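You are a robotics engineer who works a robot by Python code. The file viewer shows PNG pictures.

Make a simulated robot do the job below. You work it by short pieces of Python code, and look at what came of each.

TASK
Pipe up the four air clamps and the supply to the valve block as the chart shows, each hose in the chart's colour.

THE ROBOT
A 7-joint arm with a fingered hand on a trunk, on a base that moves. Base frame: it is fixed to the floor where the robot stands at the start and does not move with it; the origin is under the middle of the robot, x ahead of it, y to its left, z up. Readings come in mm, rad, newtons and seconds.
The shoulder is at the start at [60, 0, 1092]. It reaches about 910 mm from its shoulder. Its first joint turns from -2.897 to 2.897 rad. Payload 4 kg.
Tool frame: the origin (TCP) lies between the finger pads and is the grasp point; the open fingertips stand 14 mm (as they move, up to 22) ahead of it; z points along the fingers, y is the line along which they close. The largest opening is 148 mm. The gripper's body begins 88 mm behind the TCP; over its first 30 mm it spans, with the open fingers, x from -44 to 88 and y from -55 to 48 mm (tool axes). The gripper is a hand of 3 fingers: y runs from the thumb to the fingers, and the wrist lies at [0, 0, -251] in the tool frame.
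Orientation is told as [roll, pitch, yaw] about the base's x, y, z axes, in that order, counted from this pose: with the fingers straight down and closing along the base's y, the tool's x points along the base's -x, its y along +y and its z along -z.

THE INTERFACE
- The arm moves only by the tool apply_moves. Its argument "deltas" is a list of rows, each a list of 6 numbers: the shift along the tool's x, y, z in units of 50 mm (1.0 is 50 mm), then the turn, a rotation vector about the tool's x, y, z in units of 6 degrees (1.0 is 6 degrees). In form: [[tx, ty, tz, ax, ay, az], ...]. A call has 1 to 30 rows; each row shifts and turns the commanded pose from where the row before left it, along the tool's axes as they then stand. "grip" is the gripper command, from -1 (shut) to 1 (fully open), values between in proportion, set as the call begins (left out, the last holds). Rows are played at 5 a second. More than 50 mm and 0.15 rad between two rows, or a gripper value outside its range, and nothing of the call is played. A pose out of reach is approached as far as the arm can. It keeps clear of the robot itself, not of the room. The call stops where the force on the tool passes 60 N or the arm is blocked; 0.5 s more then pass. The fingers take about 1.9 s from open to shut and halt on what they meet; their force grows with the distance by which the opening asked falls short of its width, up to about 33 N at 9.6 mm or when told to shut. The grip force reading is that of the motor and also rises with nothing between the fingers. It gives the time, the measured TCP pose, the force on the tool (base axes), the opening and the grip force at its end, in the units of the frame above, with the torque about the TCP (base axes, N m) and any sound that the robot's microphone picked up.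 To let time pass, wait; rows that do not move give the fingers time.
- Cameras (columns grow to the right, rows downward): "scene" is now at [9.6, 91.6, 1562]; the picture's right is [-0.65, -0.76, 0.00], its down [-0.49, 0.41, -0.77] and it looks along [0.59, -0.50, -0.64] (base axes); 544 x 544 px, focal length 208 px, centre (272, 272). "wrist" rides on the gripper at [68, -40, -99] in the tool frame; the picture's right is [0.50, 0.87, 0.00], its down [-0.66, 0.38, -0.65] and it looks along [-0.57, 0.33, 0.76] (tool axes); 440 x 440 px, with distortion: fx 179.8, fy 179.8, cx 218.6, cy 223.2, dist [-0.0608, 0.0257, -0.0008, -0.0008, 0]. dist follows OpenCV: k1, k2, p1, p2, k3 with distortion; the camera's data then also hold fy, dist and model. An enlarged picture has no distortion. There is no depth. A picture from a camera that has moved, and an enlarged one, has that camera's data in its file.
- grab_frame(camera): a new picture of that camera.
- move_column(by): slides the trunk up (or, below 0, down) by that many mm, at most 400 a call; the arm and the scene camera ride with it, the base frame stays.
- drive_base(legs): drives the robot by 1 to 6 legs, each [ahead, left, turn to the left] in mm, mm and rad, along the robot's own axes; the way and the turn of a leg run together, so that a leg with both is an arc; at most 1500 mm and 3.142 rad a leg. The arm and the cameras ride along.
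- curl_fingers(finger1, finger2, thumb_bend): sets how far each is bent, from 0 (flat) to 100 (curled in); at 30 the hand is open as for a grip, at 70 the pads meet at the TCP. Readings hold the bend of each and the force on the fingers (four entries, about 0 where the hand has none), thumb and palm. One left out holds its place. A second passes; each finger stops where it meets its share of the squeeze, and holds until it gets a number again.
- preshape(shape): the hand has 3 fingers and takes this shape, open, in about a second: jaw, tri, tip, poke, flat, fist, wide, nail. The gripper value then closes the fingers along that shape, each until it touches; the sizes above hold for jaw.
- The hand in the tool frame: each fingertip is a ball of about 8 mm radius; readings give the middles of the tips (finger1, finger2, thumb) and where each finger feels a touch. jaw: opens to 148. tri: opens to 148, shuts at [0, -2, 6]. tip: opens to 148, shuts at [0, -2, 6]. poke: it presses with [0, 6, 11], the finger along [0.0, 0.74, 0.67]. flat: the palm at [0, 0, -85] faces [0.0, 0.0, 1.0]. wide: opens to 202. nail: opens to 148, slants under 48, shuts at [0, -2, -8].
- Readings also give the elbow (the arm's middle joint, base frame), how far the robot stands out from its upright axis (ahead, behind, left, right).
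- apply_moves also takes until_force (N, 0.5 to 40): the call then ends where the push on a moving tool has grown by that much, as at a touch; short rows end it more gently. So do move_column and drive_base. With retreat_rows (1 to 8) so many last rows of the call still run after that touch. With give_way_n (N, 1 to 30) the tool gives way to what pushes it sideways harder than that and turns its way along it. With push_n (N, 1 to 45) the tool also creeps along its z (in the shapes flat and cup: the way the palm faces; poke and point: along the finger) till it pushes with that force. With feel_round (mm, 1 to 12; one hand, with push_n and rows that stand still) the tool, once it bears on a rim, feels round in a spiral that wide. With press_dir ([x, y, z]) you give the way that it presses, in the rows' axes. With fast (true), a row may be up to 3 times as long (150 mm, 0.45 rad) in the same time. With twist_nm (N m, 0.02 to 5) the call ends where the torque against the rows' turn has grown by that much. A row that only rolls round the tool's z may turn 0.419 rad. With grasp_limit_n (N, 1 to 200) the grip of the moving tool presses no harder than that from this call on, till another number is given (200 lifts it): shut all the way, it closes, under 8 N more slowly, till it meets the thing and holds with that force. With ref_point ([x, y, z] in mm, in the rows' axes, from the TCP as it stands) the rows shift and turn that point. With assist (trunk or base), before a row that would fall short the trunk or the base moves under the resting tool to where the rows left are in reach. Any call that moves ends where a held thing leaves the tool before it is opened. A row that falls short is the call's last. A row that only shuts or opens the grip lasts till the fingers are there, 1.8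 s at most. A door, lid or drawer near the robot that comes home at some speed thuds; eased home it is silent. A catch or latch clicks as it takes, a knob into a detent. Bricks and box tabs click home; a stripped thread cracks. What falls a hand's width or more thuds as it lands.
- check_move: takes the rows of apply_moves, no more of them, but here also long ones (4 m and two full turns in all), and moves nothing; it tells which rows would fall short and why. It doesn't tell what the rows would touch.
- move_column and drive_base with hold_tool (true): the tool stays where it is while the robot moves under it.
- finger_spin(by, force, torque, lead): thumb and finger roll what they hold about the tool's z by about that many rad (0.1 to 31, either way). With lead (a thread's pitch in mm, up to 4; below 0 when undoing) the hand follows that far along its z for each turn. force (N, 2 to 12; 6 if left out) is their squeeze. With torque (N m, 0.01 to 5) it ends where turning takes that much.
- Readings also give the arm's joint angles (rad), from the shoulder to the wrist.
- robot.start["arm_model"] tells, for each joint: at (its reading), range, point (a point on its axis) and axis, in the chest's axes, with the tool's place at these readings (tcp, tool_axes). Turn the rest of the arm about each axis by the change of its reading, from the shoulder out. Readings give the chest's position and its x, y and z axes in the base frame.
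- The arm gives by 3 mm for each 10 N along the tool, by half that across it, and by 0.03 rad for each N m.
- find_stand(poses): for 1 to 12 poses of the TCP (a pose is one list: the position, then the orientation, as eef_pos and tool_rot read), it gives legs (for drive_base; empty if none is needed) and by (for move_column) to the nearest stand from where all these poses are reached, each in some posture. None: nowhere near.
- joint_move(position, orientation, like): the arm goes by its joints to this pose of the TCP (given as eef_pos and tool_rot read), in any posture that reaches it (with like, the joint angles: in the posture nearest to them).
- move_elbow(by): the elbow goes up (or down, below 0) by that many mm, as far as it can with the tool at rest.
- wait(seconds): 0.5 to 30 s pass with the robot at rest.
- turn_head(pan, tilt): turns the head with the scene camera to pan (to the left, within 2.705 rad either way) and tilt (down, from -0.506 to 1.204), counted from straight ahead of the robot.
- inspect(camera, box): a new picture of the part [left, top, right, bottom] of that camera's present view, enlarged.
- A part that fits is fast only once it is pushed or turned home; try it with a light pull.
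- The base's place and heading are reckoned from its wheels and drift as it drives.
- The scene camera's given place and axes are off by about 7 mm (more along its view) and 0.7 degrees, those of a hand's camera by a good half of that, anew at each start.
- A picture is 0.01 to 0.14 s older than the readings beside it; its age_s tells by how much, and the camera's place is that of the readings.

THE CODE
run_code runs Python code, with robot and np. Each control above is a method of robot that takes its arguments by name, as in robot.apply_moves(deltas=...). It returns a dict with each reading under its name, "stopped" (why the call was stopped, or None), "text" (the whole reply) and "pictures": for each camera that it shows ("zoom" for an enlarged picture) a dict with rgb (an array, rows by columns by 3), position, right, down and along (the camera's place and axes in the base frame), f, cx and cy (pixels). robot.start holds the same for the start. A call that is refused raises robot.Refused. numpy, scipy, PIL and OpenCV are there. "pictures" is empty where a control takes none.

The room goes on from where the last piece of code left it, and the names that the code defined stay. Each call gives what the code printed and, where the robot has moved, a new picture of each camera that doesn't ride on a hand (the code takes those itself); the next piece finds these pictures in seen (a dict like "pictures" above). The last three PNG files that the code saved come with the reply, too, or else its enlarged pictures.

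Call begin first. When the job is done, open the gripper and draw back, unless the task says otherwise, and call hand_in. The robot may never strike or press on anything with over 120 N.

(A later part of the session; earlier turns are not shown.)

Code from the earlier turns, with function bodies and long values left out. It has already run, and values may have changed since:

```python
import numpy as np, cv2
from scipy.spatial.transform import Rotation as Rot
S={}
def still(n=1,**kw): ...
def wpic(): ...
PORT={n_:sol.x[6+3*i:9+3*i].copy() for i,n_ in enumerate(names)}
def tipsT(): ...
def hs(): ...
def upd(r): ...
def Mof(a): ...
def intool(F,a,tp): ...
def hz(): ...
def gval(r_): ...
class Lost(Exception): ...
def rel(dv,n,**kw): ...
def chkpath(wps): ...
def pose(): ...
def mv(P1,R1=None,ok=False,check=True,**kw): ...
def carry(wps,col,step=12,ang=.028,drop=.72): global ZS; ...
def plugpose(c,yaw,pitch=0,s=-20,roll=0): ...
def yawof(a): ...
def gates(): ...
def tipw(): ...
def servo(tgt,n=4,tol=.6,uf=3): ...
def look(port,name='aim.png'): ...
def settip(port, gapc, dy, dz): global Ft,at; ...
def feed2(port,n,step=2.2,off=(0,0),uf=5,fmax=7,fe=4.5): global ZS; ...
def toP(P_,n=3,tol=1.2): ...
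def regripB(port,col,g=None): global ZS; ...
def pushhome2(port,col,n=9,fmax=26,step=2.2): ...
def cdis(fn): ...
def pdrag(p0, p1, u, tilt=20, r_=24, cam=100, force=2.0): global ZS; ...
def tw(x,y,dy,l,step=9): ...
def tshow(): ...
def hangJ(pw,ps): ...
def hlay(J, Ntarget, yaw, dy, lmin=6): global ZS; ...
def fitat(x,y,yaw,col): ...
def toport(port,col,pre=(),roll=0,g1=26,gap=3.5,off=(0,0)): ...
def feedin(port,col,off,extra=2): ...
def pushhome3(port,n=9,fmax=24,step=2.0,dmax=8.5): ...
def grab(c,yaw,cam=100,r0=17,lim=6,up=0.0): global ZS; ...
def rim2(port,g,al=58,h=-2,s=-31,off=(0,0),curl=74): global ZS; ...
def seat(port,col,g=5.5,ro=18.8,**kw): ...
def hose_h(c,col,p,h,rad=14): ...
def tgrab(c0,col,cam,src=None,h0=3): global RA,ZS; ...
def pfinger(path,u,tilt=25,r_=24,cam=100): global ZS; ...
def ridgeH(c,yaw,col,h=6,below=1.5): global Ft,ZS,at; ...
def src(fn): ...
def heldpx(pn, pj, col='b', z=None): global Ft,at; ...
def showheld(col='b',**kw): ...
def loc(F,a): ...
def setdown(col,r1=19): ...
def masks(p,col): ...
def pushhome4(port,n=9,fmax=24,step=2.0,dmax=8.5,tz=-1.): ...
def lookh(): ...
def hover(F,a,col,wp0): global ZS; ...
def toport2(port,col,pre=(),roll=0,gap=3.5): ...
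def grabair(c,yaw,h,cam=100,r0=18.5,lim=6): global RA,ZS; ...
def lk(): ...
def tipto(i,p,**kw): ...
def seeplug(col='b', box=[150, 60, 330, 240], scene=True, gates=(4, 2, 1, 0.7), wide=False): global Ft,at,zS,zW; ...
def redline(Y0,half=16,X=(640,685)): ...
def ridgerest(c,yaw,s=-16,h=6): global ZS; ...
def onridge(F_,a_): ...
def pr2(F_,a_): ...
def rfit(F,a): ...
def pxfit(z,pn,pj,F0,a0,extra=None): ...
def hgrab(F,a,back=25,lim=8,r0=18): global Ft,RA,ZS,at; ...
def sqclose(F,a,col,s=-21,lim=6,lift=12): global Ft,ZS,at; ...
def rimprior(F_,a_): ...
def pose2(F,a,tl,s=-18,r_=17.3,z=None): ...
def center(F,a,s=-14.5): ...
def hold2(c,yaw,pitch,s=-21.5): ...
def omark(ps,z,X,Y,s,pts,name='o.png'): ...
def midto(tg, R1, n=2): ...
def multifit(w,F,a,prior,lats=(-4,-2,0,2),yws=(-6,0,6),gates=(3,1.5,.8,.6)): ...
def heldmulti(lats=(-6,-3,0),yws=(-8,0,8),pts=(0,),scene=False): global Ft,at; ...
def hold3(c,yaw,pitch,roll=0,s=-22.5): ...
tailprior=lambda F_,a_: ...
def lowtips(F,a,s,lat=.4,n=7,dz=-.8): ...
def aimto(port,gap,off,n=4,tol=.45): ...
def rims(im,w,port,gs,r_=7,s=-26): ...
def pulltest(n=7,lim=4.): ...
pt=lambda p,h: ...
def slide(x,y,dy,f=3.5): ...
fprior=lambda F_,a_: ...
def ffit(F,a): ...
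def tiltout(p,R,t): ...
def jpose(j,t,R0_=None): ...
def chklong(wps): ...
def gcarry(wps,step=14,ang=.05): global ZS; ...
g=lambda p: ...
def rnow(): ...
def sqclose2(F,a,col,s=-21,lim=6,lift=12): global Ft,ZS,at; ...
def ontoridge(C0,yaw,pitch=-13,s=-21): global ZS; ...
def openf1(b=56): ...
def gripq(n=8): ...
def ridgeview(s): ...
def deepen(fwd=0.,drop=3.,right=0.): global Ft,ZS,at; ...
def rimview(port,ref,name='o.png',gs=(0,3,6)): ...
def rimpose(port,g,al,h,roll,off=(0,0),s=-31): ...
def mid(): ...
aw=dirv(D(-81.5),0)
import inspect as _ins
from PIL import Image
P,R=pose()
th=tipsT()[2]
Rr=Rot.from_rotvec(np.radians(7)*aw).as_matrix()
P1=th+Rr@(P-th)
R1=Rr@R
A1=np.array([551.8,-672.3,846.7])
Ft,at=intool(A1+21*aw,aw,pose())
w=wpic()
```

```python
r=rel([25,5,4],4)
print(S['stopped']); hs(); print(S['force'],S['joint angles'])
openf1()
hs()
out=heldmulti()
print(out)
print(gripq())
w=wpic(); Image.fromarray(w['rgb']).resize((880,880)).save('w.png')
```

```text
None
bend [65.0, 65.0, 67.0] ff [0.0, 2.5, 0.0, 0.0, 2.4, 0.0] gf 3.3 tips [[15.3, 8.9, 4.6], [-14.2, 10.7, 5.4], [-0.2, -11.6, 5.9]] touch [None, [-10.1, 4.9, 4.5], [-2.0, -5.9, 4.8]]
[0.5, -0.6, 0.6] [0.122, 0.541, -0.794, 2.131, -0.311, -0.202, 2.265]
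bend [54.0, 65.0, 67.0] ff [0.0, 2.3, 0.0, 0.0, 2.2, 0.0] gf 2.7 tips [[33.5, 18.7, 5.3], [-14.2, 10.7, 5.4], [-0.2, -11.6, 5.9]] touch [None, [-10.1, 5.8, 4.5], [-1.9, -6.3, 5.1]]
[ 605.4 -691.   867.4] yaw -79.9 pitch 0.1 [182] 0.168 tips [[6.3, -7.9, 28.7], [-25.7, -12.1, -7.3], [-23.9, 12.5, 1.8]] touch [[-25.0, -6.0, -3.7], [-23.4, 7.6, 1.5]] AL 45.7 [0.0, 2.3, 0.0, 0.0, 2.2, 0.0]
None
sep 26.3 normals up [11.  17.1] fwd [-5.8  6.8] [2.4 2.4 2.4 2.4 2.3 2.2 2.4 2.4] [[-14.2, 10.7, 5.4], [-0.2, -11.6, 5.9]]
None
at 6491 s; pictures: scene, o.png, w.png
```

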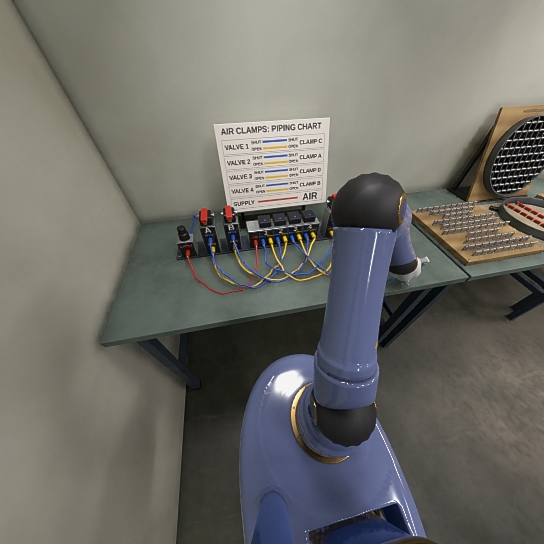

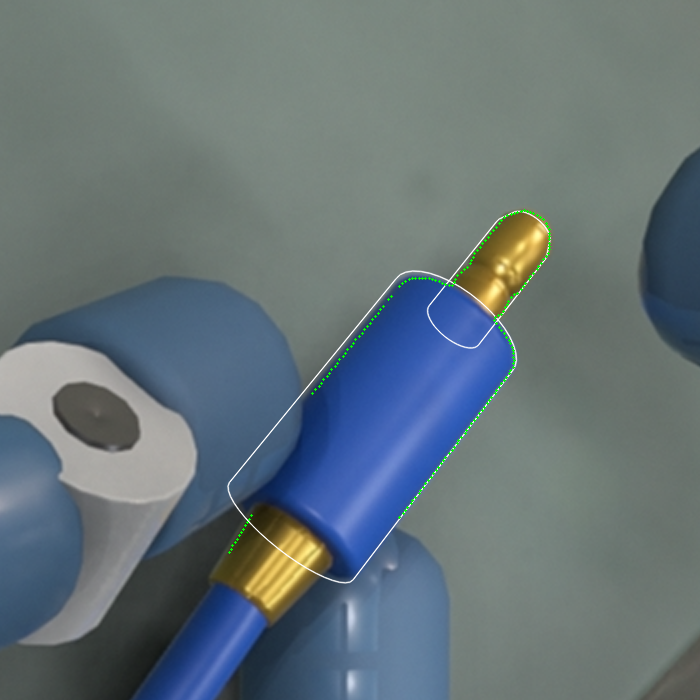

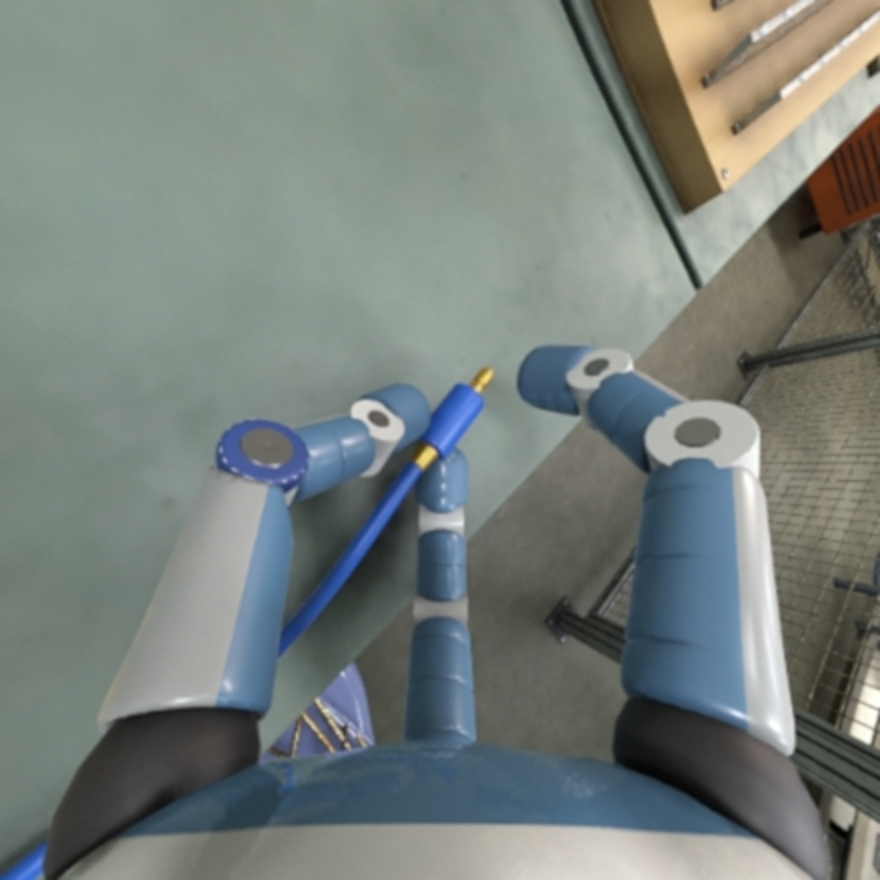

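```python
from scipy.optimize import minimize
def elast(P,L=485,n=24,p0=(822,-308),th0=np.pi,x0=None):
    d=L/n
    x0=np.linspace(np.pi,np.pi*1.7,n) if x0 is None else x0
    def E(t): 
        tt=np.r_[th0,t]; return np.sum(np.diff(tt)**2)
    def C(t): return np.array([p0[0]+d*np.cos(t).sum()-P[0],p0[1]+d*np.sin(t).sum()-P[1]])/100
    r=minimize(E,x0,constraints={'type':'eq','fun':C},method='SLSQP')
    t=r.x
    return np.degrees(t[-1])-360, np.c_[p0[0]+d*np.cumsum(np.cos(t)),p0[1]+d*np.cumsum(np.sin(t))]
print(PORT['3S'],PORT['DS'],PORT['DO'])
for P in [(599,-652),(620,-665),(650,-660),(680,-645),(710,-620),(740,-595),(770,-572),(800,-568),(822,-568)]:
    a,c=elast(P); print(P,round(a,1),c[[5,11,17]].round().tolist())
import dis
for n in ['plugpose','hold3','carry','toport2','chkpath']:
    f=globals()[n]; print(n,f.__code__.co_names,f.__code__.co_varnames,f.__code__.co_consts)
```

```text
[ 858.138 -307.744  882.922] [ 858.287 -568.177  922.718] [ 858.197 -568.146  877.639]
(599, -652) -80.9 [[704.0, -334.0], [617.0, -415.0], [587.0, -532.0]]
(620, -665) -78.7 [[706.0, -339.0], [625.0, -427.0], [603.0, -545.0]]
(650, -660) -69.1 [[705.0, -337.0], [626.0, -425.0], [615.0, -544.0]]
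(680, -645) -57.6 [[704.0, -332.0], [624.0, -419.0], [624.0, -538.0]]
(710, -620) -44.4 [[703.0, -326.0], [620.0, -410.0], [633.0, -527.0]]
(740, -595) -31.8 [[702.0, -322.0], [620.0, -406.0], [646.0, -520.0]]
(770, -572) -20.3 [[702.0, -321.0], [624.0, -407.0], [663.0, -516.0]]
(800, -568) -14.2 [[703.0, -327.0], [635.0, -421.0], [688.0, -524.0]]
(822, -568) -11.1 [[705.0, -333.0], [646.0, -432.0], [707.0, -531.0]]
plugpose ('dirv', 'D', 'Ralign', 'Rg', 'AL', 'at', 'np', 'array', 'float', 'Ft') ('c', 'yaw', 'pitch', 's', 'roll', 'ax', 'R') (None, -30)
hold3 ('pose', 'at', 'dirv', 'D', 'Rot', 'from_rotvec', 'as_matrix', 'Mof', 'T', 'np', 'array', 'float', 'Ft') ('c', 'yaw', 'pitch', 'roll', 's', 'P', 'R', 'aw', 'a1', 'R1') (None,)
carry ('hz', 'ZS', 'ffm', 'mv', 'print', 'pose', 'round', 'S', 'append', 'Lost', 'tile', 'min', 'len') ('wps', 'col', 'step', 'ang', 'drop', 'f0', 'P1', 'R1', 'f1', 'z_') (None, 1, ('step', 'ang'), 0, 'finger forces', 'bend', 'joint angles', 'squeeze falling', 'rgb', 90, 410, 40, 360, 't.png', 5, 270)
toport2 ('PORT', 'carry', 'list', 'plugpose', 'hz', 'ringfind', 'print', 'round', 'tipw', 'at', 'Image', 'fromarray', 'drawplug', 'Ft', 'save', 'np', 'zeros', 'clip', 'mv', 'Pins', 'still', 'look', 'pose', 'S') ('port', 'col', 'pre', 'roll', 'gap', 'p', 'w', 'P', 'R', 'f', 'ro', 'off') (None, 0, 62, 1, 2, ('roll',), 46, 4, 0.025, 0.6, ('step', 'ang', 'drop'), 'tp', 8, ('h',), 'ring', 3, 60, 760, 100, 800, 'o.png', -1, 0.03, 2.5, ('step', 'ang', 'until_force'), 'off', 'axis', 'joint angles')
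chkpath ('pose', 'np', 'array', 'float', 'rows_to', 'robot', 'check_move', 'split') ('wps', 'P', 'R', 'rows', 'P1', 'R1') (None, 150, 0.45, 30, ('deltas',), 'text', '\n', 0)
at 6491 s; pictures: none, as the robot has not moved
```

```python
AL=45.7
P,R=pose()
aw=R@at; Fw=P+R@Ft
c0=Fw-20*aw
print(c0,yawof(aw) if callable(yawof) else None)
for roll in (0,10,23,-23):
    P1,R1=plugpose(c0,-80,0,roll=roll)
    print(roll,np.degrees(Rot.from_matrix(R1@R.T).as_rotvec()).round(1),P1-P)
```

```text
[ 601.181 -671.005  867.229] -79.91779943275772
0 [-3.3 19.1 -0.1] [ 2.098  0.362 -0.702]
10 [-1.6  9.2 -0.1] [ 1.047  0.176 -0.248]
23 [ 0.7 -3.6 -0.1] [-0.406 -0.08   0.055]
-23 [-7.3 41.7 -0.1] [ 4.111  0.717 -2.392]
at 6491 s; pictures: none, as the robot has not moved
```

```python
WP=[((612,-673,882),-78),((655,-674,890),-66),((690,-658,895),-53),((722,-631,902),-38),((755,-601,912),-22),((782,-576,920),-6),((800,-568.2,922.7),0),((836,-568.2,922.7),0)]
for rolls in ([19]*8,[15,12,10,10,10,10,10,10],[12,6,0,0,0,0,0,0]):
    wps=[plugpose(c,y,0,roll=r_) for (c,y),r_ in zip(WP,rolls)]
    print(rolls, chkpath(wps))
    print([ (w_[0]-251*w_[1][:,2]).round().tolist() for w_ in wps])
print(S['joint angles'],S['elbow'])
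print([ (j['range']) for j in robot.start['arm_model']['joints']] if 'joints' in robot.start['arm_model'] else robot.start['arm_model'])
```

```text
[19, 19, 19, 19, 19, 19, 19, 19] every row is in reach
[[524.0, -504.0, 1056.0], [534.0, -527.0, 1064.0], [539.0, -542.0, 1069.0], [546.0, -558.0, 1076.0], [566.0, -580.0, 1086.0], [594.0, -608.0, 1094.0], [616.0, -619.0, 1097.0], [652.0, -619.0, 1097.0]]
[15, 12, 10, 10, 10, 10, 10, 10] every row is in reach
[[536.0, -501.0, 1059.0], [553.0, -518.0, 1069.0], [561.0, -525.0, 1075.0], [563.0, -536.0, 1082.0], [576.0, -554.0, 1092.0], [597.0, -580.0, 1100.0], [616.0, -591.0, 1102.0], [652.0, -591.0, 1102.0]]
[12, 6, 0, 0, 0, 0, 0, 0] every row is in reach
[[545.0, -500.0, 1061.0], [571.0, -511.0, 1071.0], [586.0, -506.0, 1076.0], [582.0, -511.0, 1083.0], [588.0, -525.0, 1093.0], [600.0, -549.0, 1101.0], [616.0, -560.0, 1104.0], [652.0, -560.0, 1104.0]]
[0.122, 0.541, -0.794, 2.131, -0.311, -0.204, 2.265] [298.3, -429.6, 1268.4]
{'at': [-0.01972, -0.51784, -0.97564, 1.87885, -0.4222, 1.57167, -2.46039], 'range': [[-2.86234, 2.86234], [-1.46608, 2.05949], [-2.56563, 2.56563], [0.03491, 2.56563], [-2.86234, 2.86234], [-2.00713, 2.00713], [-3.00197, 3.00197]], 'point': [[60.1, 0.0, -161.7], [60.1, 0.0, 0.2], [10.1, -1.0, 87.9], [-88.1, -33.2, 302.8], [-34.5, -123.0, 336.2], [103.9, -293.8, 336.4], [103.9, -293.8, 266.4]], 'axis': [[-0.0001, 0.0, -1.0], [-0.0198, 0.9998, 0.0], [-0.4948, -0.0098, 0.869], [0.7084, 0.5747, 0.4098], [0.6297, -0.7768, 0.0008], [0.7768, 0.6297, 0.0001], [0.0, 0.0001, -1.0]], 'slides': [False, False, False, False, False, False, False], 'tcp': [103.9, -293.8, 85.7], 'tool_axes': [[-1.0, 0.0001, 0.0], [0.0001, 1.0, 0.0001], [0.0, 0.0001, -1.0]]}
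at 6491 s; pictures: scene
```

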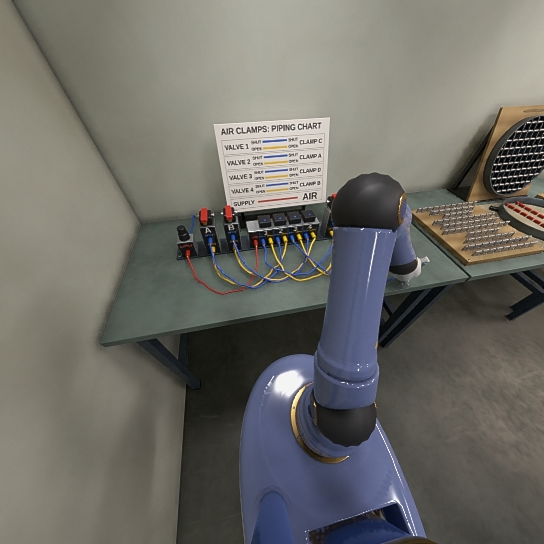

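```python
rolls=[17,14,12,10,8,8,8,8]
wps=[plugpose(c,y,0,roll=r_) for (c,y),r_ in zip(WP,rolls)]
try:
    carry(wps[:3],'b',step=8,ang=.03,drop=.7)
except Lost as e: print('LOST',e)
hs(); print(S['joint angles'])
heldmulti(); gripq()
```

```text
[ 614. -669.  887.] 2.3 0.0 [54.0, 65.0, 67.0] [0.126, 0.518, -0.777, 2.082, -0.342, -0.133, 2.238]
[ 654. -671.  897.] 2.35 0.1 [54.0, 66.0, 67.0] [0.394, 0.463, -0.464, 1.983, -0.539, -0.086, 2.161]
[ 689. -652.  900.] 2.3 0.1 [54.0, 66.0, 67.0] [0.717, 0.443, -0.063, 1.927, -0.754, -0.049, 2.094]
bend [54.0, 66.0, 67.0] ff [0.1, 2.4, 0.0, 0.0, 2.2, 0.1] gf 2.2 tips [[33.5, 18.7, 5.3], [-14.2, 10.7, 5.4], [-0.2, -11.6, 5.9]] touch [None, [-10.7, 5.4, 3.4], [-1.5, -6.2, 3.7]]
[0.717, 0.443, -0.063, 1.927, -0.754, -0.049, 2.094]
[ 702.4 -672.6  895.8] yaw -53.9 pitch 3.3 [152] 0.136 tips [[7.8, -2.9, 27.3], [-26.2, -12.4, -5.7], [-24.5, 13.2, -0.1]] touch [[-26.1, -6.5, -3.0], [-23.9, 7.5, 1.2]] AL 42.0 [0.1, 2.4, 0.0, 0.0, 2.2, 0.1]
sep 26.3 normals up [13.3 22.3] fwd [-3.5 -2.4] [2.3 2.3 2.3 2.3 2.4 2.2 2.3 2.2] [[-14.2, 10.7, 5.4], [-0.2, -11.6, 5.9]]
at 6500 s; pictures: scene, t.png, o.png
```

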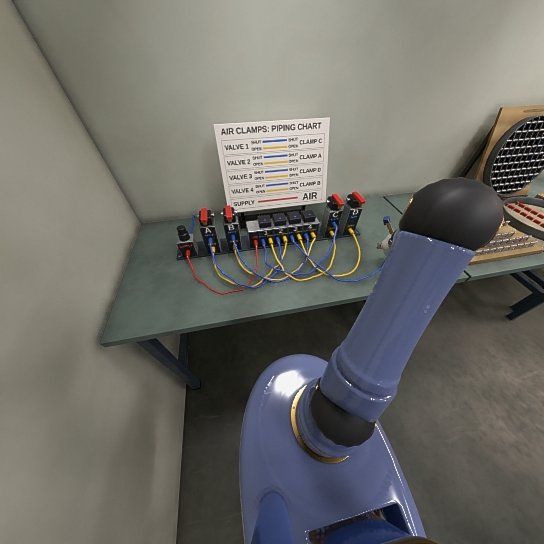

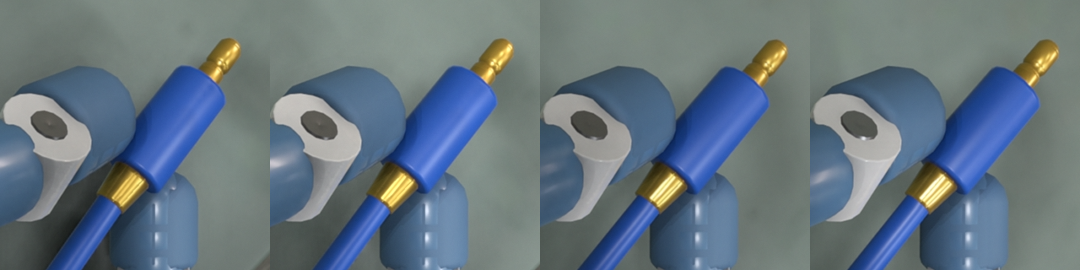

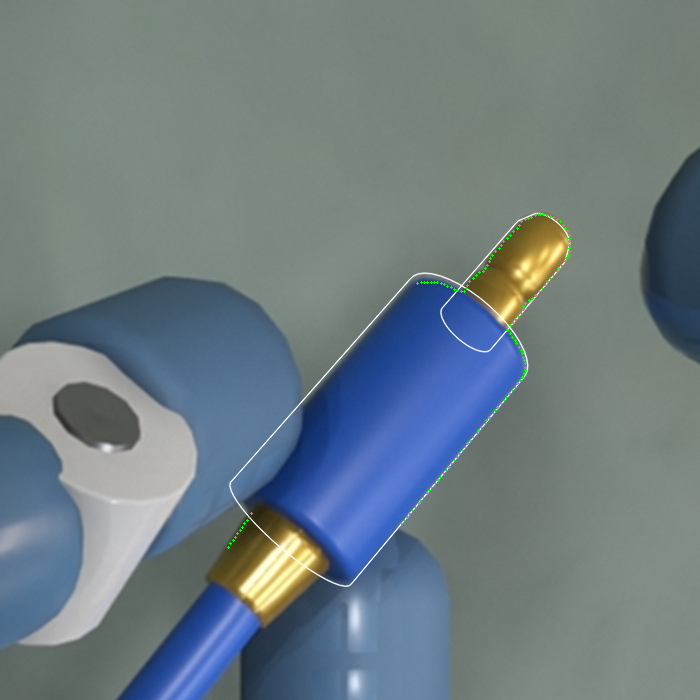

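```python
AL=42.0
wps=[plugpose((722,-631,898),-38,8,roll=9),plugpose((755,-601,905),-22,8,roll=8),plugpose((778,-578,912),-8,8,roll=8)]
print(chkpath(wps))
try:
    carry(wps,'b',step=8,ang=.03,drop=.7)
except Lost as e: print('LOST',e)
hs(); print(S['joint angles'])
heldmulti(); gripq()
```

```text
every row is in reach
[ 722. -629.  904.] 2.25 0.0 [54.0, 66.0, 67.0] [0.766, 0.459, -0.012, 1.943, -0.977, -0.229, 2.073]
[ 750. -596.  909.] 2.15 0.1 [54.0, 66.0, 67.0] [0.923, 0.496, 0.169, 1.868, -1.532, -0.326, 2.363]
[ 776. -577.  918.] 2.3 0.0 [54.0, 66.0, 67.0] [0.885, 0.55, 0.113, 1.73, -1.868, -0.534, 2.559]
bend [54.0, 66.0, 67.0] ff [0.0, 2.4, 0.1, 0.1, 2.2, 0.1] gf 2.3 tips [[33.5, 18.7, 5.3], [-14.5, 9.3, 5.9], [-0.2, -11.6, 5.9]] touch [None, [-10.3, 5.0, 3.9], [-1.3, -6.7, 4.1]]
[0.885, 0.55, 0.113, 1.73, -1.868, -0.534, 2.559]
[ 798.6 -582.6  917.8] yaw -10.0 pitch 10.1 [152] 0.116 tips [[9.7, -1.2, 24.6], [-25.7, -12.3, -7.3], [-24.1, 12.5, -2.4]] touch [[-25.3, -6.4, -3.4], [-23.6, 7.9, -0.2]] AL 39.5 [0.0, 2.4, 0.1, 0.1, 2.2, 0.1]
sep 25.3 normals up [21.3 22.9] fwd [0.8 1.2] [2.2 2.3 2.2 2.2 2.3 2.2 2.3 2.2] [[-14.5, 9.3, 5.9], [-0.2, -11.6, 5.9]]
at 6511 s; pictures: scene, t.png, o.png
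```

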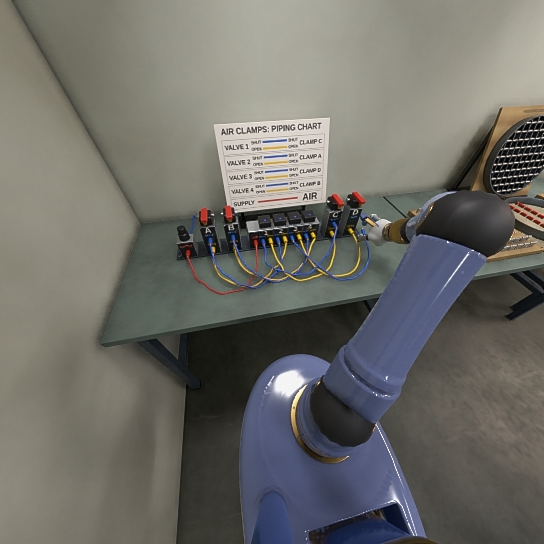

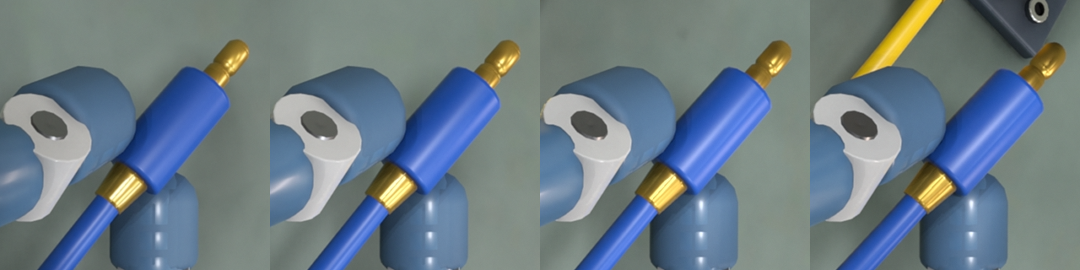

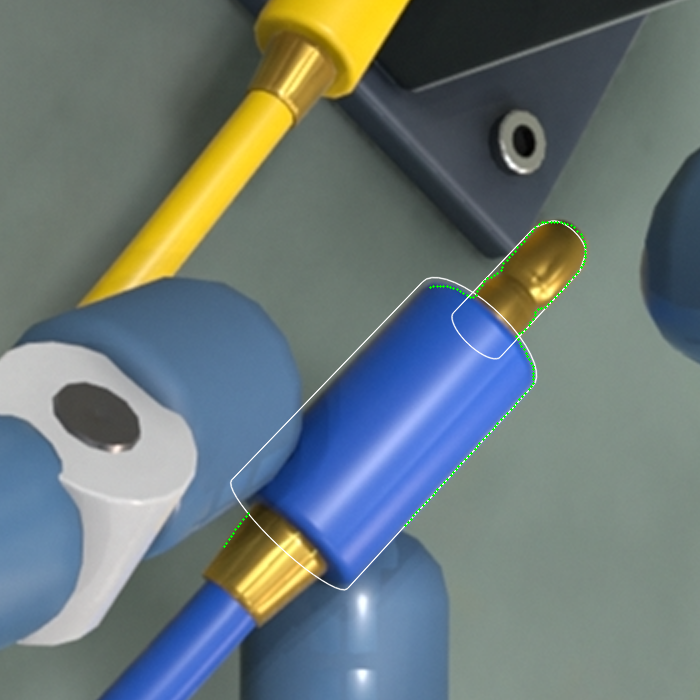

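```python
M=Mof(at)
def inplug(p): return (np.array(p)-Ft)@M if abs((at@M)[0]-1)<1e-3 else M@(np.array(p)-Ft)
print(inplug(S['fingertips'][0]))
for b in (58,61,63):
    upd(robot.curl_fingers(finger1=b))
    print(b,inplug(S['fingertips'][0]).round(1)); hs()
    if S['finger forces'][0]>0.25: break
w=hz(); Image.fromarray(w['rgb']).save('w.png')
```

```text
[ 10.182  -3.044 -24.998]
58 [  6.9  -3.1 -20.8]
bend [57.0, 66.0, 67.0] ff [0.0, 2.4, 0.0, 0.0, 2.1, 0.1] gf 2.5 tips [[29.0, 16.1, 6.4], [-14.5, 9.3, 5.9], [-0.2, -11.6, 5.9]] touch [None, [-10.9, 4.8, 4.1], [-2.0, -6.0, 4.5]]
61 [  2.5  -2.2 -17.8]
bend [59.0, 66.0, 67.0] ff [0.0, 2.4, 0.0, 0.1, 2.1, 0.0] gf 2.3 tips [[24.0, 14.2, 6.0], [-14.5, 9.3, 5.9], [-0.2, -11.6, 5.9]] touch [None, [-10.1, 5.5, 4.1], [-2.1, -6.1, 3.3]]
63 [ -0.9  -2.  -14.3]
bend [62.0, 66.0, 67.0] ff [0.1, 2.4, 0.0, 0.0, 2.3, 0.0] gf 1.7 tips [[19.6, 12.0, 6.5], [-14.5, 9.3, 5.9], [-0.2, -11.6, 5.9]] touch [None, [-10.4, 4.4, 3.5], [-1.5, -6.9, 4.2]]
at 6513 s; pictures: scene, w.png
```

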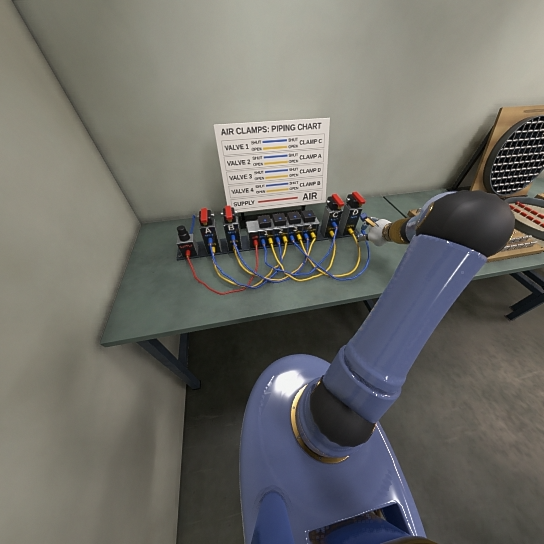

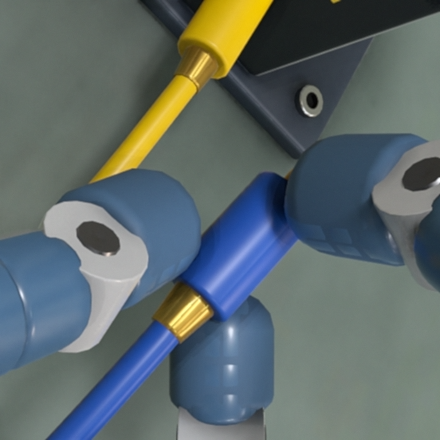

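```python
for b in (65,66):
    upd(robot.curl_fingers(finger1=b))
    print(b,inplug(S['fingertips'][0]).round(1)); hs()
w1=hz()
openf1()
heldmulti(pts=(0,5)); gripq(3)
Image.fromarray(w1['rgb']).save('w.png')
```

```text
65 [ -3.8  -2.  -13.4]
bend [64.0, 66.0, 67.0] ff [0.4, 2.6, 0.0, 0.0, 2.4, 0.1] gf 2.5 tips [[17.2, 10.6, 5.4], [-14.5, 9.3, 5.9], [-0.2, -11.6, 5.9]] touch [[12.9, 8.0, 12.1], [-10.7, 5.5, 3.5], [-1.2, -6.0, 3.8]]
66 [ -3.9  -1.6 -10.4]
bend [64.0, 66.0, 67.0] ff [1.1, 2.8, 0.0, 0.0, 2.1, 0.0] gf 3.5 tips [[15.3, 10.0, 7.6], [-14.5, 9.3, 5.9], [-0.2, -11.6, 5.9]] touch [[11.5, 7.3, 12.3], [-10.1, 4.8, 4.4], [-2.5, -6.7, 4.1]]
[ 798.3 -582.5  917.5] yaw -10.9 pitch 8.9 [149] 0.124 tips [[9.7, -1.1, 24.4], [-25.1, -12.8, -7.8], [-23.9, 12.0, -2.8]] touch [[-24.4, -6.0, -3.4], [-23.6, 7.3, -1.4]] AL 40.5 [0.1, 2.5, 0.0, 0.1, 2.1, 0.0]
sep 25.3 normals up [19.6 22.7] fwd [-2.6  3.7] [2.2 2.2 2.2] [[-14.5, 9.3, 5.9], [-0.2, -11.6, 5.9]]
at 6520 s; pictures: scene, o.png, w.png
```

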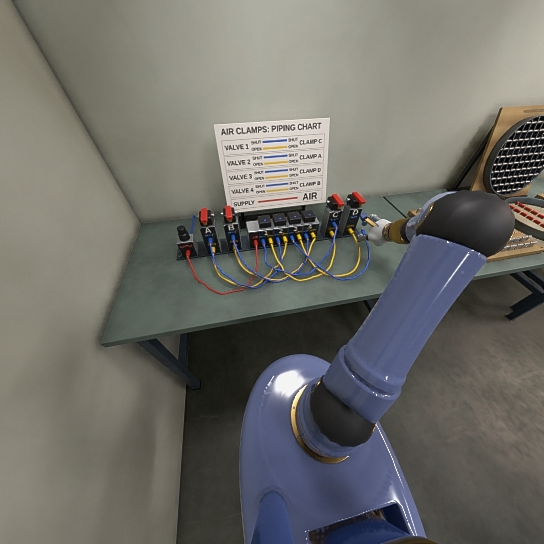

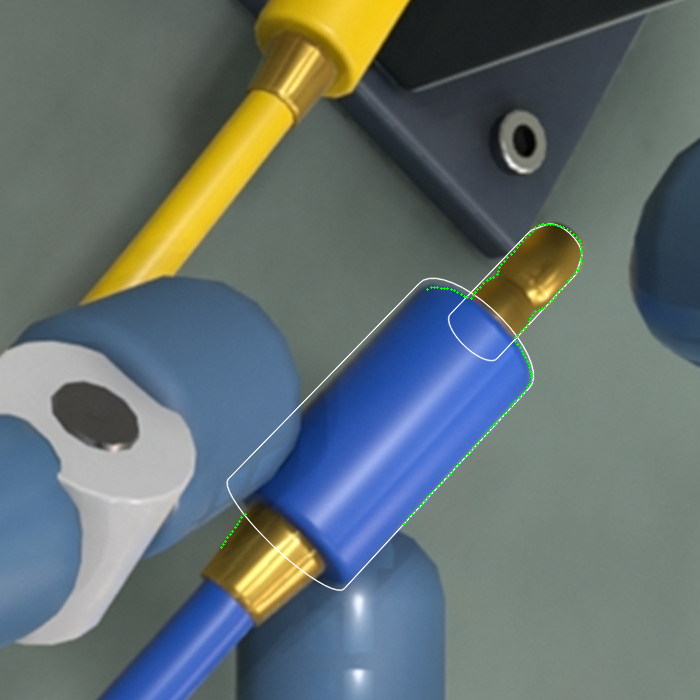

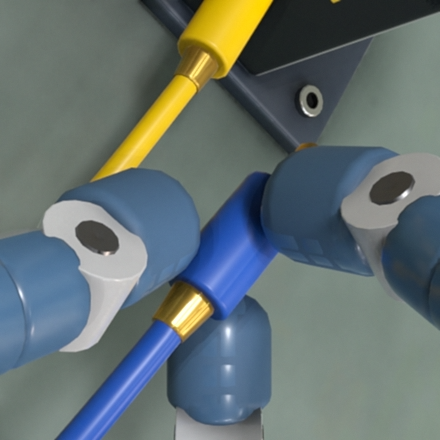

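```python
M=Mof(at)
for b in (59,63,66,67.5,69):
    upd(robot.curl_fingers(finger1=b))
    print(b,inplug(S['fingertips'][0]).round(1),S['bend'],S['finger forces'])
    if S['finger forces'][0]>2.2 or S['finger forces'][1]<1.5: break
w1=hz()
openf1()
heldmulti(pts=(0,5)); gripq(3)
Image.fromarray(w1['rgb']).save('w.png')
```

```text
59 [  5.8  -3.  -20.4] [57.0, 66.0, 67.0] [0.0, 2.4, 0.0, 0.0, 2.0, 0.0]
63 [  3.5  -2.8 -17.1] [59.0, 66.0, 67.0] [0.0, 2.4, 0.0, 0.0, 2.2, 0.0]
66 [  0.7  -2.8 -14.6] [61.0, 66.0, 67.0] [0.0, 2.3, 0.0, 0.0, 2.2, 0.0]
67.5 [ -1.8  -2.3 -12.3] [62.0, 66.0, 67.0] [0.3, 2.5, 0.0, 0.1, 2.2, 0.0]
69 [ -3.1  -3.5 -11.1] [63.0, 66.0, 67.0] [0.6, 2.5, 0.1, 0.0, 2.3, 0.1]
[ 798.9 -583.2  916.6] yaw -10.3 pitch 9.5 [149] 0.108 tips [[8.4, -1.4, 24.0], [-25.8, -12.0, -6.5], [-24.4, 12.8, -1.6]] touch [[-25.3, -6.0, -2.9], [-23.9, 7.0, 0.4]] AL 40.0 [0.0, 2.5, 0.1, 0.0, 2.1, 0.1]
sep 25.3 normals up [19.7 24. ] fwd [-0.3  0.5] [2.2 2.2 2.2] [[-14.5, 9.3, 5.9], [-0.2, -11.6, 5.9]]
at 6529 s; pictures: scene, o.png, w.png
```

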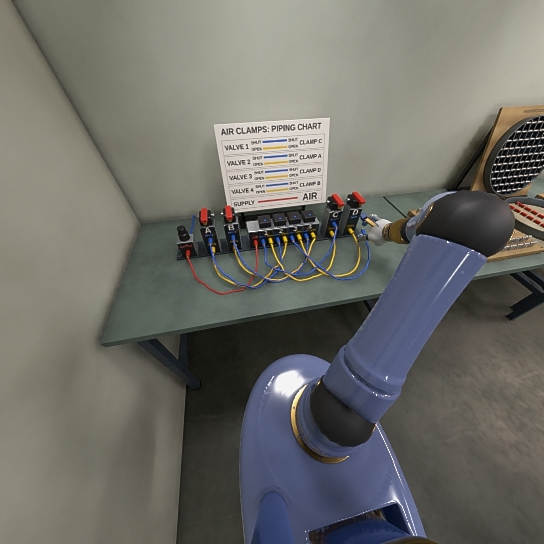

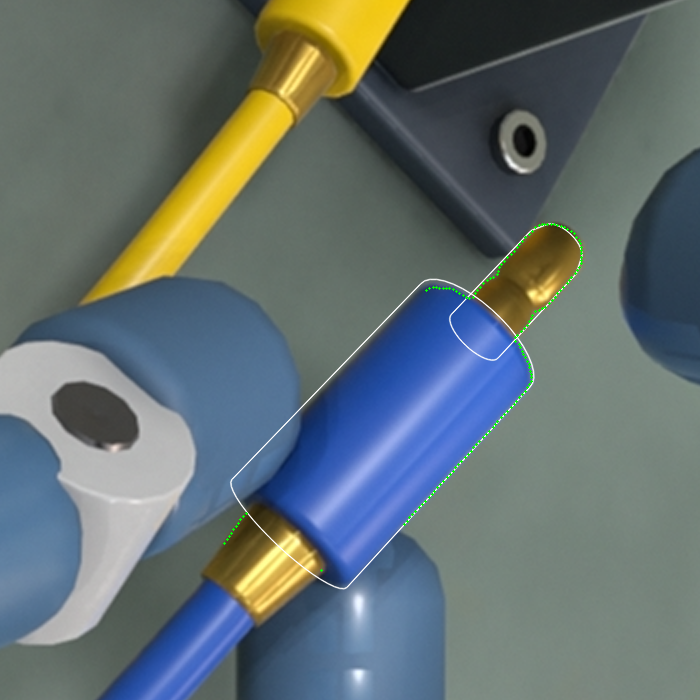

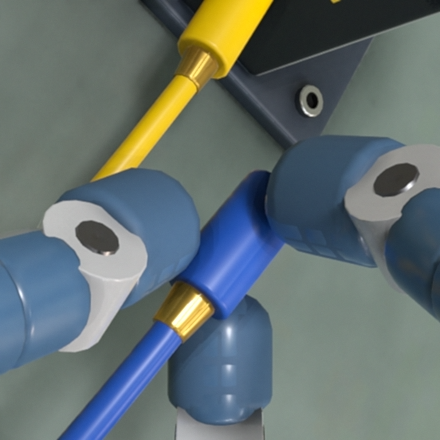

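```python
AL=40.5
p=PORT['DS']
wps=[plugpose((p[0]-62,p[1],p[2]),0,0,roll=8),plugpose((p[0]-22,p[1],p[2]),0,0,roll=8)]
print(chkpath(wps))
try:
    out=toport2('DS','b',roll=8,gap=9)
    print(out)
except Lost as e: print('LOST',e)
hs(); print(S['joint angles'],S['force'])
```

```text
every row is in reach
[ 794. -566.  929.] 2.2 0.0 [54.0, 66.0, 67.0] [0.719, 0.621, -0.059, 1.459, -2.262, -0.794, 2.918]
[ 807. -565.  929.] 2.2 0.0 [54.0, 66.0, 67.0] [0.696, 0.654, -0.07, 1.401, -2.267, -0.808, 2.957]
ring (array([ 0. ,  0.4, -0.5]), 0.7) [-13.8   1.3   0.7] [1.    0.002 0.004]
tip-port [-7.4 -0.1  0.4] [-0.6  0.1  0.5] [0.0, 2.4, 0.1, 0.0, 2.2, 0.0]
off [ 0.2 -0.3] axis [1.    0.002 0.005] [0.691, 0.668, -0.073, 1.379, -2.271, -0.812, 2.965]
[ 0.218 -0.325]
bend [54.0, 66.0, 67.0] ff [0.0, 2.4, 0.1, 0.0, 2.2, 0.0] gf 2.1 tips [[31.6, 18.7, 6.1], [-14.4, 9.6, 5.2], [-0.2, -11.6, 5.9]] touch [None, [-10.5, 5.7, 3.9], [-1.6, -4.9, 3.9]]
[0.691, 0.668, -0.073, 1.379, -2.271, -0.812, 2.965] [-0.5, 0.3, 0.5]
at 6534 s; pictures: scene, t.png, o.png, aim.png
```

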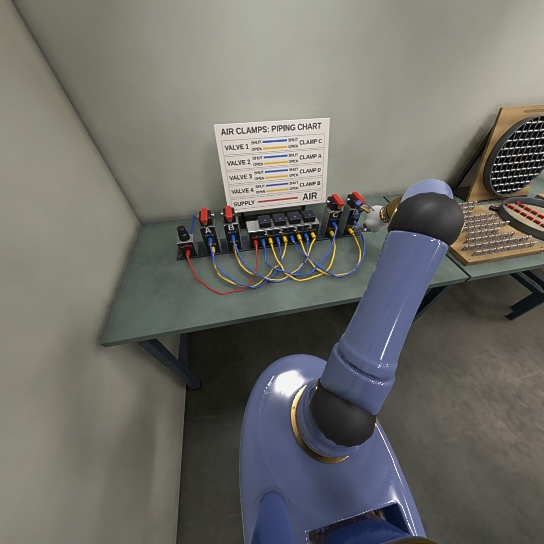

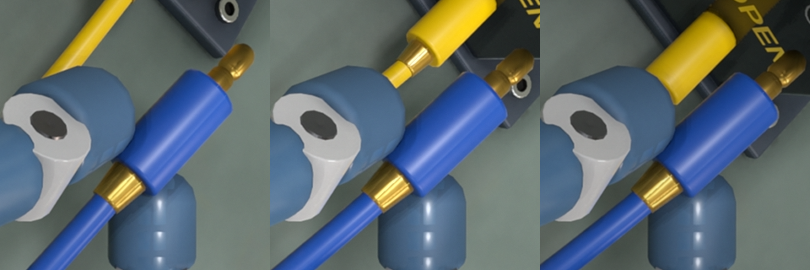

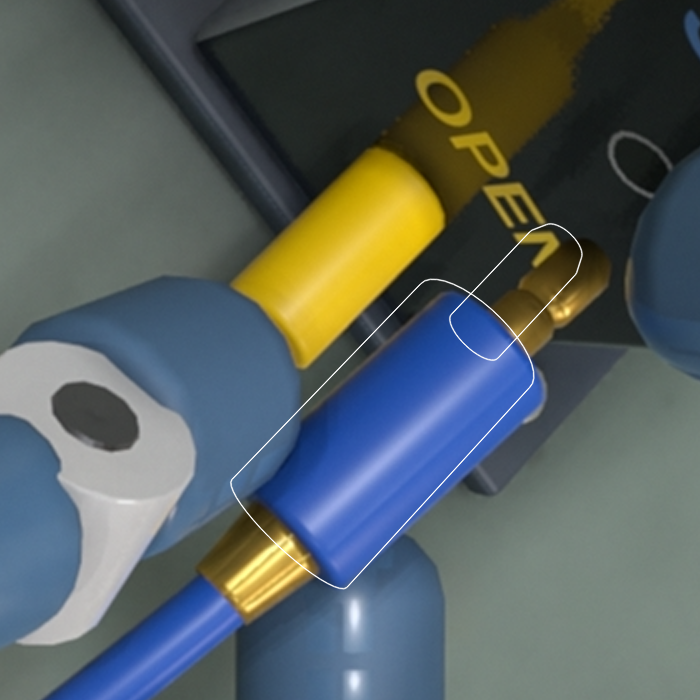

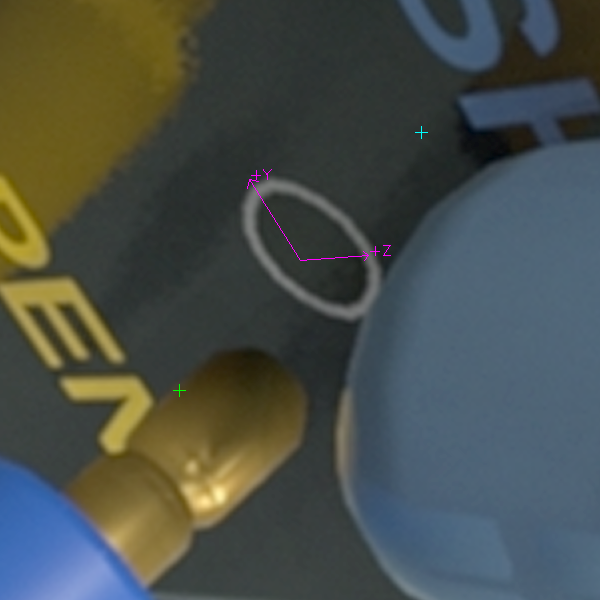

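```python
rel([-6,0,0],2)
heldmulti(lats=(-4,-1),yws=(-4,4),pts=(5,9)); 
im1=Image.open('o.png').copy()
M=Mof(at)
print(Ft,at)
for k in range(8):
    upd(robot.curl_fingers(finger1=67))
    print(k,inplug(S['fingertips'][0]).round(1),S['fingertips'][0],S['bend'],S['finger forces'])
    if S['finger forces'][0]>1.8 or S['finger forces'][1]<1.5 or S['bend'][0]>=66: break
w1=hz()
Image.fromarray(w1['rgb']).save('w.png')
```

```text
[ 829.9 -568.3  924.3] yaw -2.3 pitch 5.1 [139] 0.108 tips [[11.3, 0.4, 21.2], [-25.1, -12.2, -5.6], [-24.1, 13.0, -1.5]] touch [[-25.8, -6.2, -3.1], [-24.3, 7.2, 0.2]] AL 34.9 [0.0, 2.4, 0.0, 0.0, 2.2, 0.0]
[11.639 10.713 16.685] [0.694 0.437 0.572]
0 [ 10.3  -4.  -17.7] [29.5, 17.2, 8.1] [56.0, 66.0, 67.0] [0.0, 2.4, 0.0, 0.0, 2.3, 0.0]
1 [  5.9  -3.8 -14.4] [24.7, 14.5, 8.3] [58.0, 66.0, 67.0] [0.0, 2.4, 0.0, 0.0, 2.2, 0.0]
2 [  2.9  -4.9 -12.7] [22.4, 11.7, 7.9] [60.0, 66.0, 67.0] [0.5, 2.3, 0.1, 0.0, 2.3, 0.0]
3 [  0.3  -5.2 -11. ] [19.9, 9.8, 7.8] [62.0, 66.0, 67.0] [0.5, 2.6, 0.0, 0.1, 2.3, 0.1]
4 [-1.2 -3.6 -9.9] [17.5, 10.2, 7.9] [63.0, 66.0, 67.0] [0.6, 2.7, 0.0, 0.0, 2.3, 0.1]
5 [-3.2 -4.4 -9.3] [16.3, 8.4, 7.2] [64.0, 66.0, 67.0] [1.0, 3.0, 0.0, 0.1, 2.3, 0.0]
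6 [-3.4 -2.9 -9.7] [15.5, 9.7, 6.8] [64.0, 65.0, 67.0] [1.9, 2.9, 0.0, 0.1, 2.3, 0.0]
at 6541 s; pictures: scene, o.png, w.png
```

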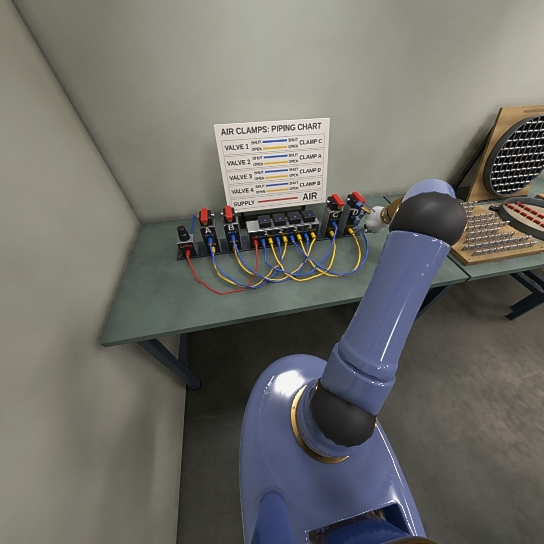

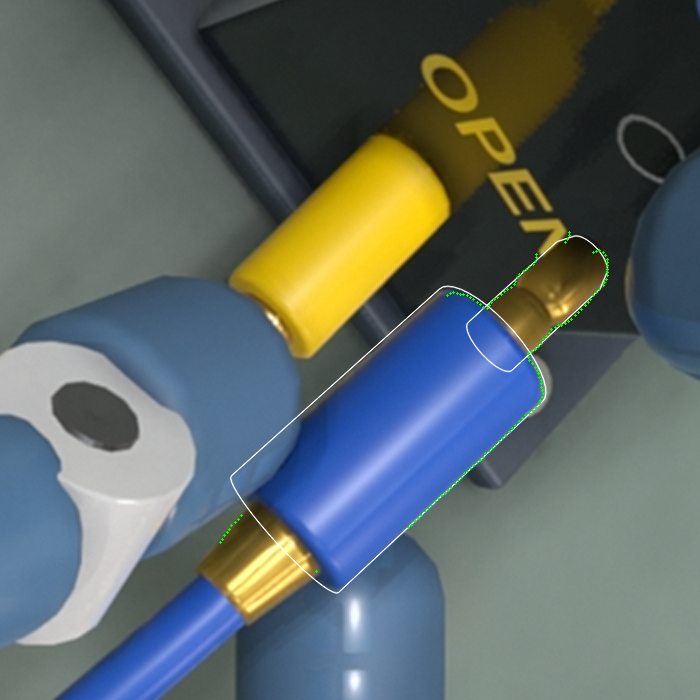

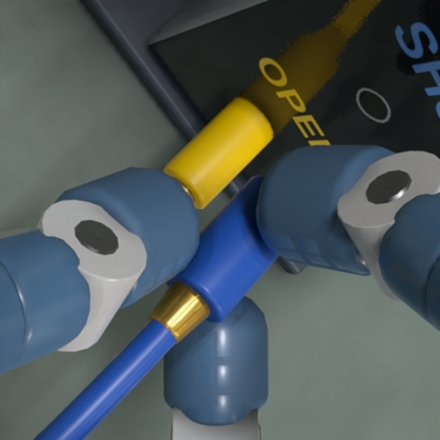

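```python
T3=[];C3=[]
for k in range(4):
    still(1); T3.append(S['fingertips']); 
    if all(t is not None for t in S['touch']): C3.append(S['touch'])
print(np.mean(T3,0).round(1)); print(np.mean(C3,0).round(1) if C3 else None); hs()
r=robot.inspect(camera='wrist',box=[195,165,275,245])
z=r['pictures']['zoom']; print(z['rgb'].shape,z['f'])
Image.fromarray(z['rgb']).resize((800,800),Image.BICUBIC).save('w.png')
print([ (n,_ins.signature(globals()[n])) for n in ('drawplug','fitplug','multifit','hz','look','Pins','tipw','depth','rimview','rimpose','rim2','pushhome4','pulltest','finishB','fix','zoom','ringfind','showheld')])
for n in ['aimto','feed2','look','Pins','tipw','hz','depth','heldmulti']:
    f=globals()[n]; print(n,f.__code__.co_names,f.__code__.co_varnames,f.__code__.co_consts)
```

```text
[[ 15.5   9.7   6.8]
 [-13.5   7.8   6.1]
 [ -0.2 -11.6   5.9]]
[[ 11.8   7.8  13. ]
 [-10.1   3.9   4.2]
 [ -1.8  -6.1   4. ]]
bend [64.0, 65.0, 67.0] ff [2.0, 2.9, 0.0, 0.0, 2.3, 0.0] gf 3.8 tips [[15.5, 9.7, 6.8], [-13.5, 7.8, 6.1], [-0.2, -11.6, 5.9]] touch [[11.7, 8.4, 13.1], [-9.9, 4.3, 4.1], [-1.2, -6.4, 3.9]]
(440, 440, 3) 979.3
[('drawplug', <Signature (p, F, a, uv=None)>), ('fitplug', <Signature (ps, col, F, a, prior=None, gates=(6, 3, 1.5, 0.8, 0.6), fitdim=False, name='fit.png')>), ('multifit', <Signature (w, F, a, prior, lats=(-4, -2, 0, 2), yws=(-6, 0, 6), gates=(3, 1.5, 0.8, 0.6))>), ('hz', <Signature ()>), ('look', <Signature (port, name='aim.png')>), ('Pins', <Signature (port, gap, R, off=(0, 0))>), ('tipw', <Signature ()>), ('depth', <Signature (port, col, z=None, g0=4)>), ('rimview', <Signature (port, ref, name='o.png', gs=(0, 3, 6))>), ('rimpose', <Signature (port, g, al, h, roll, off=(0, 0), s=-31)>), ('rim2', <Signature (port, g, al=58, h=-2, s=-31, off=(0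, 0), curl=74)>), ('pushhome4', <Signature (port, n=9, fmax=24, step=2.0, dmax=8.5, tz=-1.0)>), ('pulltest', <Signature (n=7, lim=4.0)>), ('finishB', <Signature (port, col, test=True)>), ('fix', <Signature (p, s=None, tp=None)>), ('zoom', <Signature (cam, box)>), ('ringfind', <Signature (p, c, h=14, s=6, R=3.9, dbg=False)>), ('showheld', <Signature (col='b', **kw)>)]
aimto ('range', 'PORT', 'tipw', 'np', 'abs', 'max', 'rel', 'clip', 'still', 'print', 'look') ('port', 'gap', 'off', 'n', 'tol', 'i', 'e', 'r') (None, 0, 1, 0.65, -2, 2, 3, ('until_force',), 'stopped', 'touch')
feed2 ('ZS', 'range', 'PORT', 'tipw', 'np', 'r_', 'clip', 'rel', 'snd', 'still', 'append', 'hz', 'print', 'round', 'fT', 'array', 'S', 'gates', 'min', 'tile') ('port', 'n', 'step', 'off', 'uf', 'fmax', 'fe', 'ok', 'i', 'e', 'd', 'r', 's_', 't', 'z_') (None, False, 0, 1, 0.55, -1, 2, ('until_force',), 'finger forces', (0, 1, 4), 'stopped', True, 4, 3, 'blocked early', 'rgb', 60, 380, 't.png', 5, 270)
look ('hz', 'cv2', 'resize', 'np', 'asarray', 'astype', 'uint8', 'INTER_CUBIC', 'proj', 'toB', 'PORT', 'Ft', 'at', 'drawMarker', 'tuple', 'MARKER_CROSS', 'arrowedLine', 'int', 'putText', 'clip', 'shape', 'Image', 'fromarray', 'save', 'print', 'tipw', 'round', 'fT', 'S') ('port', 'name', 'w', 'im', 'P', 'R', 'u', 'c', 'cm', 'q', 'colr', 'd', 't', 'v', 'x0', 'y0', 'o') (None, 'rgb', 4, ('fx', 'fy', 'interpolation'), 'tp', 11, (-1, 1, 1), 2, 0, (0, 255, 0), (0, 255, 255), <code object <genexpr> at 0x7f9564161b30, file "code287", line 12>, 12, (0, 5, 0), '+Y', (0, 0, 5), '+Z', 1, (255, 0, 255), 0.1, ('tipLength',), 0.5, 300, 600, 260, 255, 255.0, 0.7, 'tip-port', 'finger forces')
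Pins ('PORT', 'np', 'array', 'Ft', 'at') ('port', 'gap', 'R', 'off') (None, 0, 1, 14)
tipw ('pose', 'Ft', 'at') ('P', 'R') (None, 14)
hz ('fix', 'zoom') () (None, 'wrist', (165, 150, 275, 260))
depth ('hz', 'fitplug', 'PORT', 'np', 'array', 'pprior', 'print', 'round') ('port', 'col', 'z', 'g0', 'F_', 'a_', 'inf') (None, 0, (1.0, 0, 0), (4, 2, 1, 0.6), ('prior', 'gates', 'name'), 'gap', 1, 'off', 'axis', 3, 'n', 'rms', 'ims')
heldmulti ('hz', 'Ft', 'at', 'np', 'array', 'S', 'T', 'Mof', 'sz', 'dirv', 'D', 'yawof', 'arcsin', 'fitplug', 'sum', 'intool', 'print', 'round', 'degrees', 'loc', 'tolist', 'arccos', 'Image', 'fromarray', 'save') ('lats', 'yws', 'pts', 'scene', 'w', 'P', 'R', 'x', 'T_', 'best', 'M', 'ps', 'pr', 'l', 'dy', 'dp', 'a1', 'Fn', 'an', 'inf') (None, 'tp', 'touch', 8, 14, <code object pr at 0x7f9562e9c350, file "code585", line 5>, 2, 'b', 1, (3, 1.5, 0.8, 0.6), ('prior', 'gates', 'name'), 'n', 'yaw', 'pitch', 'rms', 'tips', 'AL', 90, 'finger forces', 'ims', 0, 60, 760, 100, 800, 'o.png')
at 6543 s; pictures: scene, w.png
```

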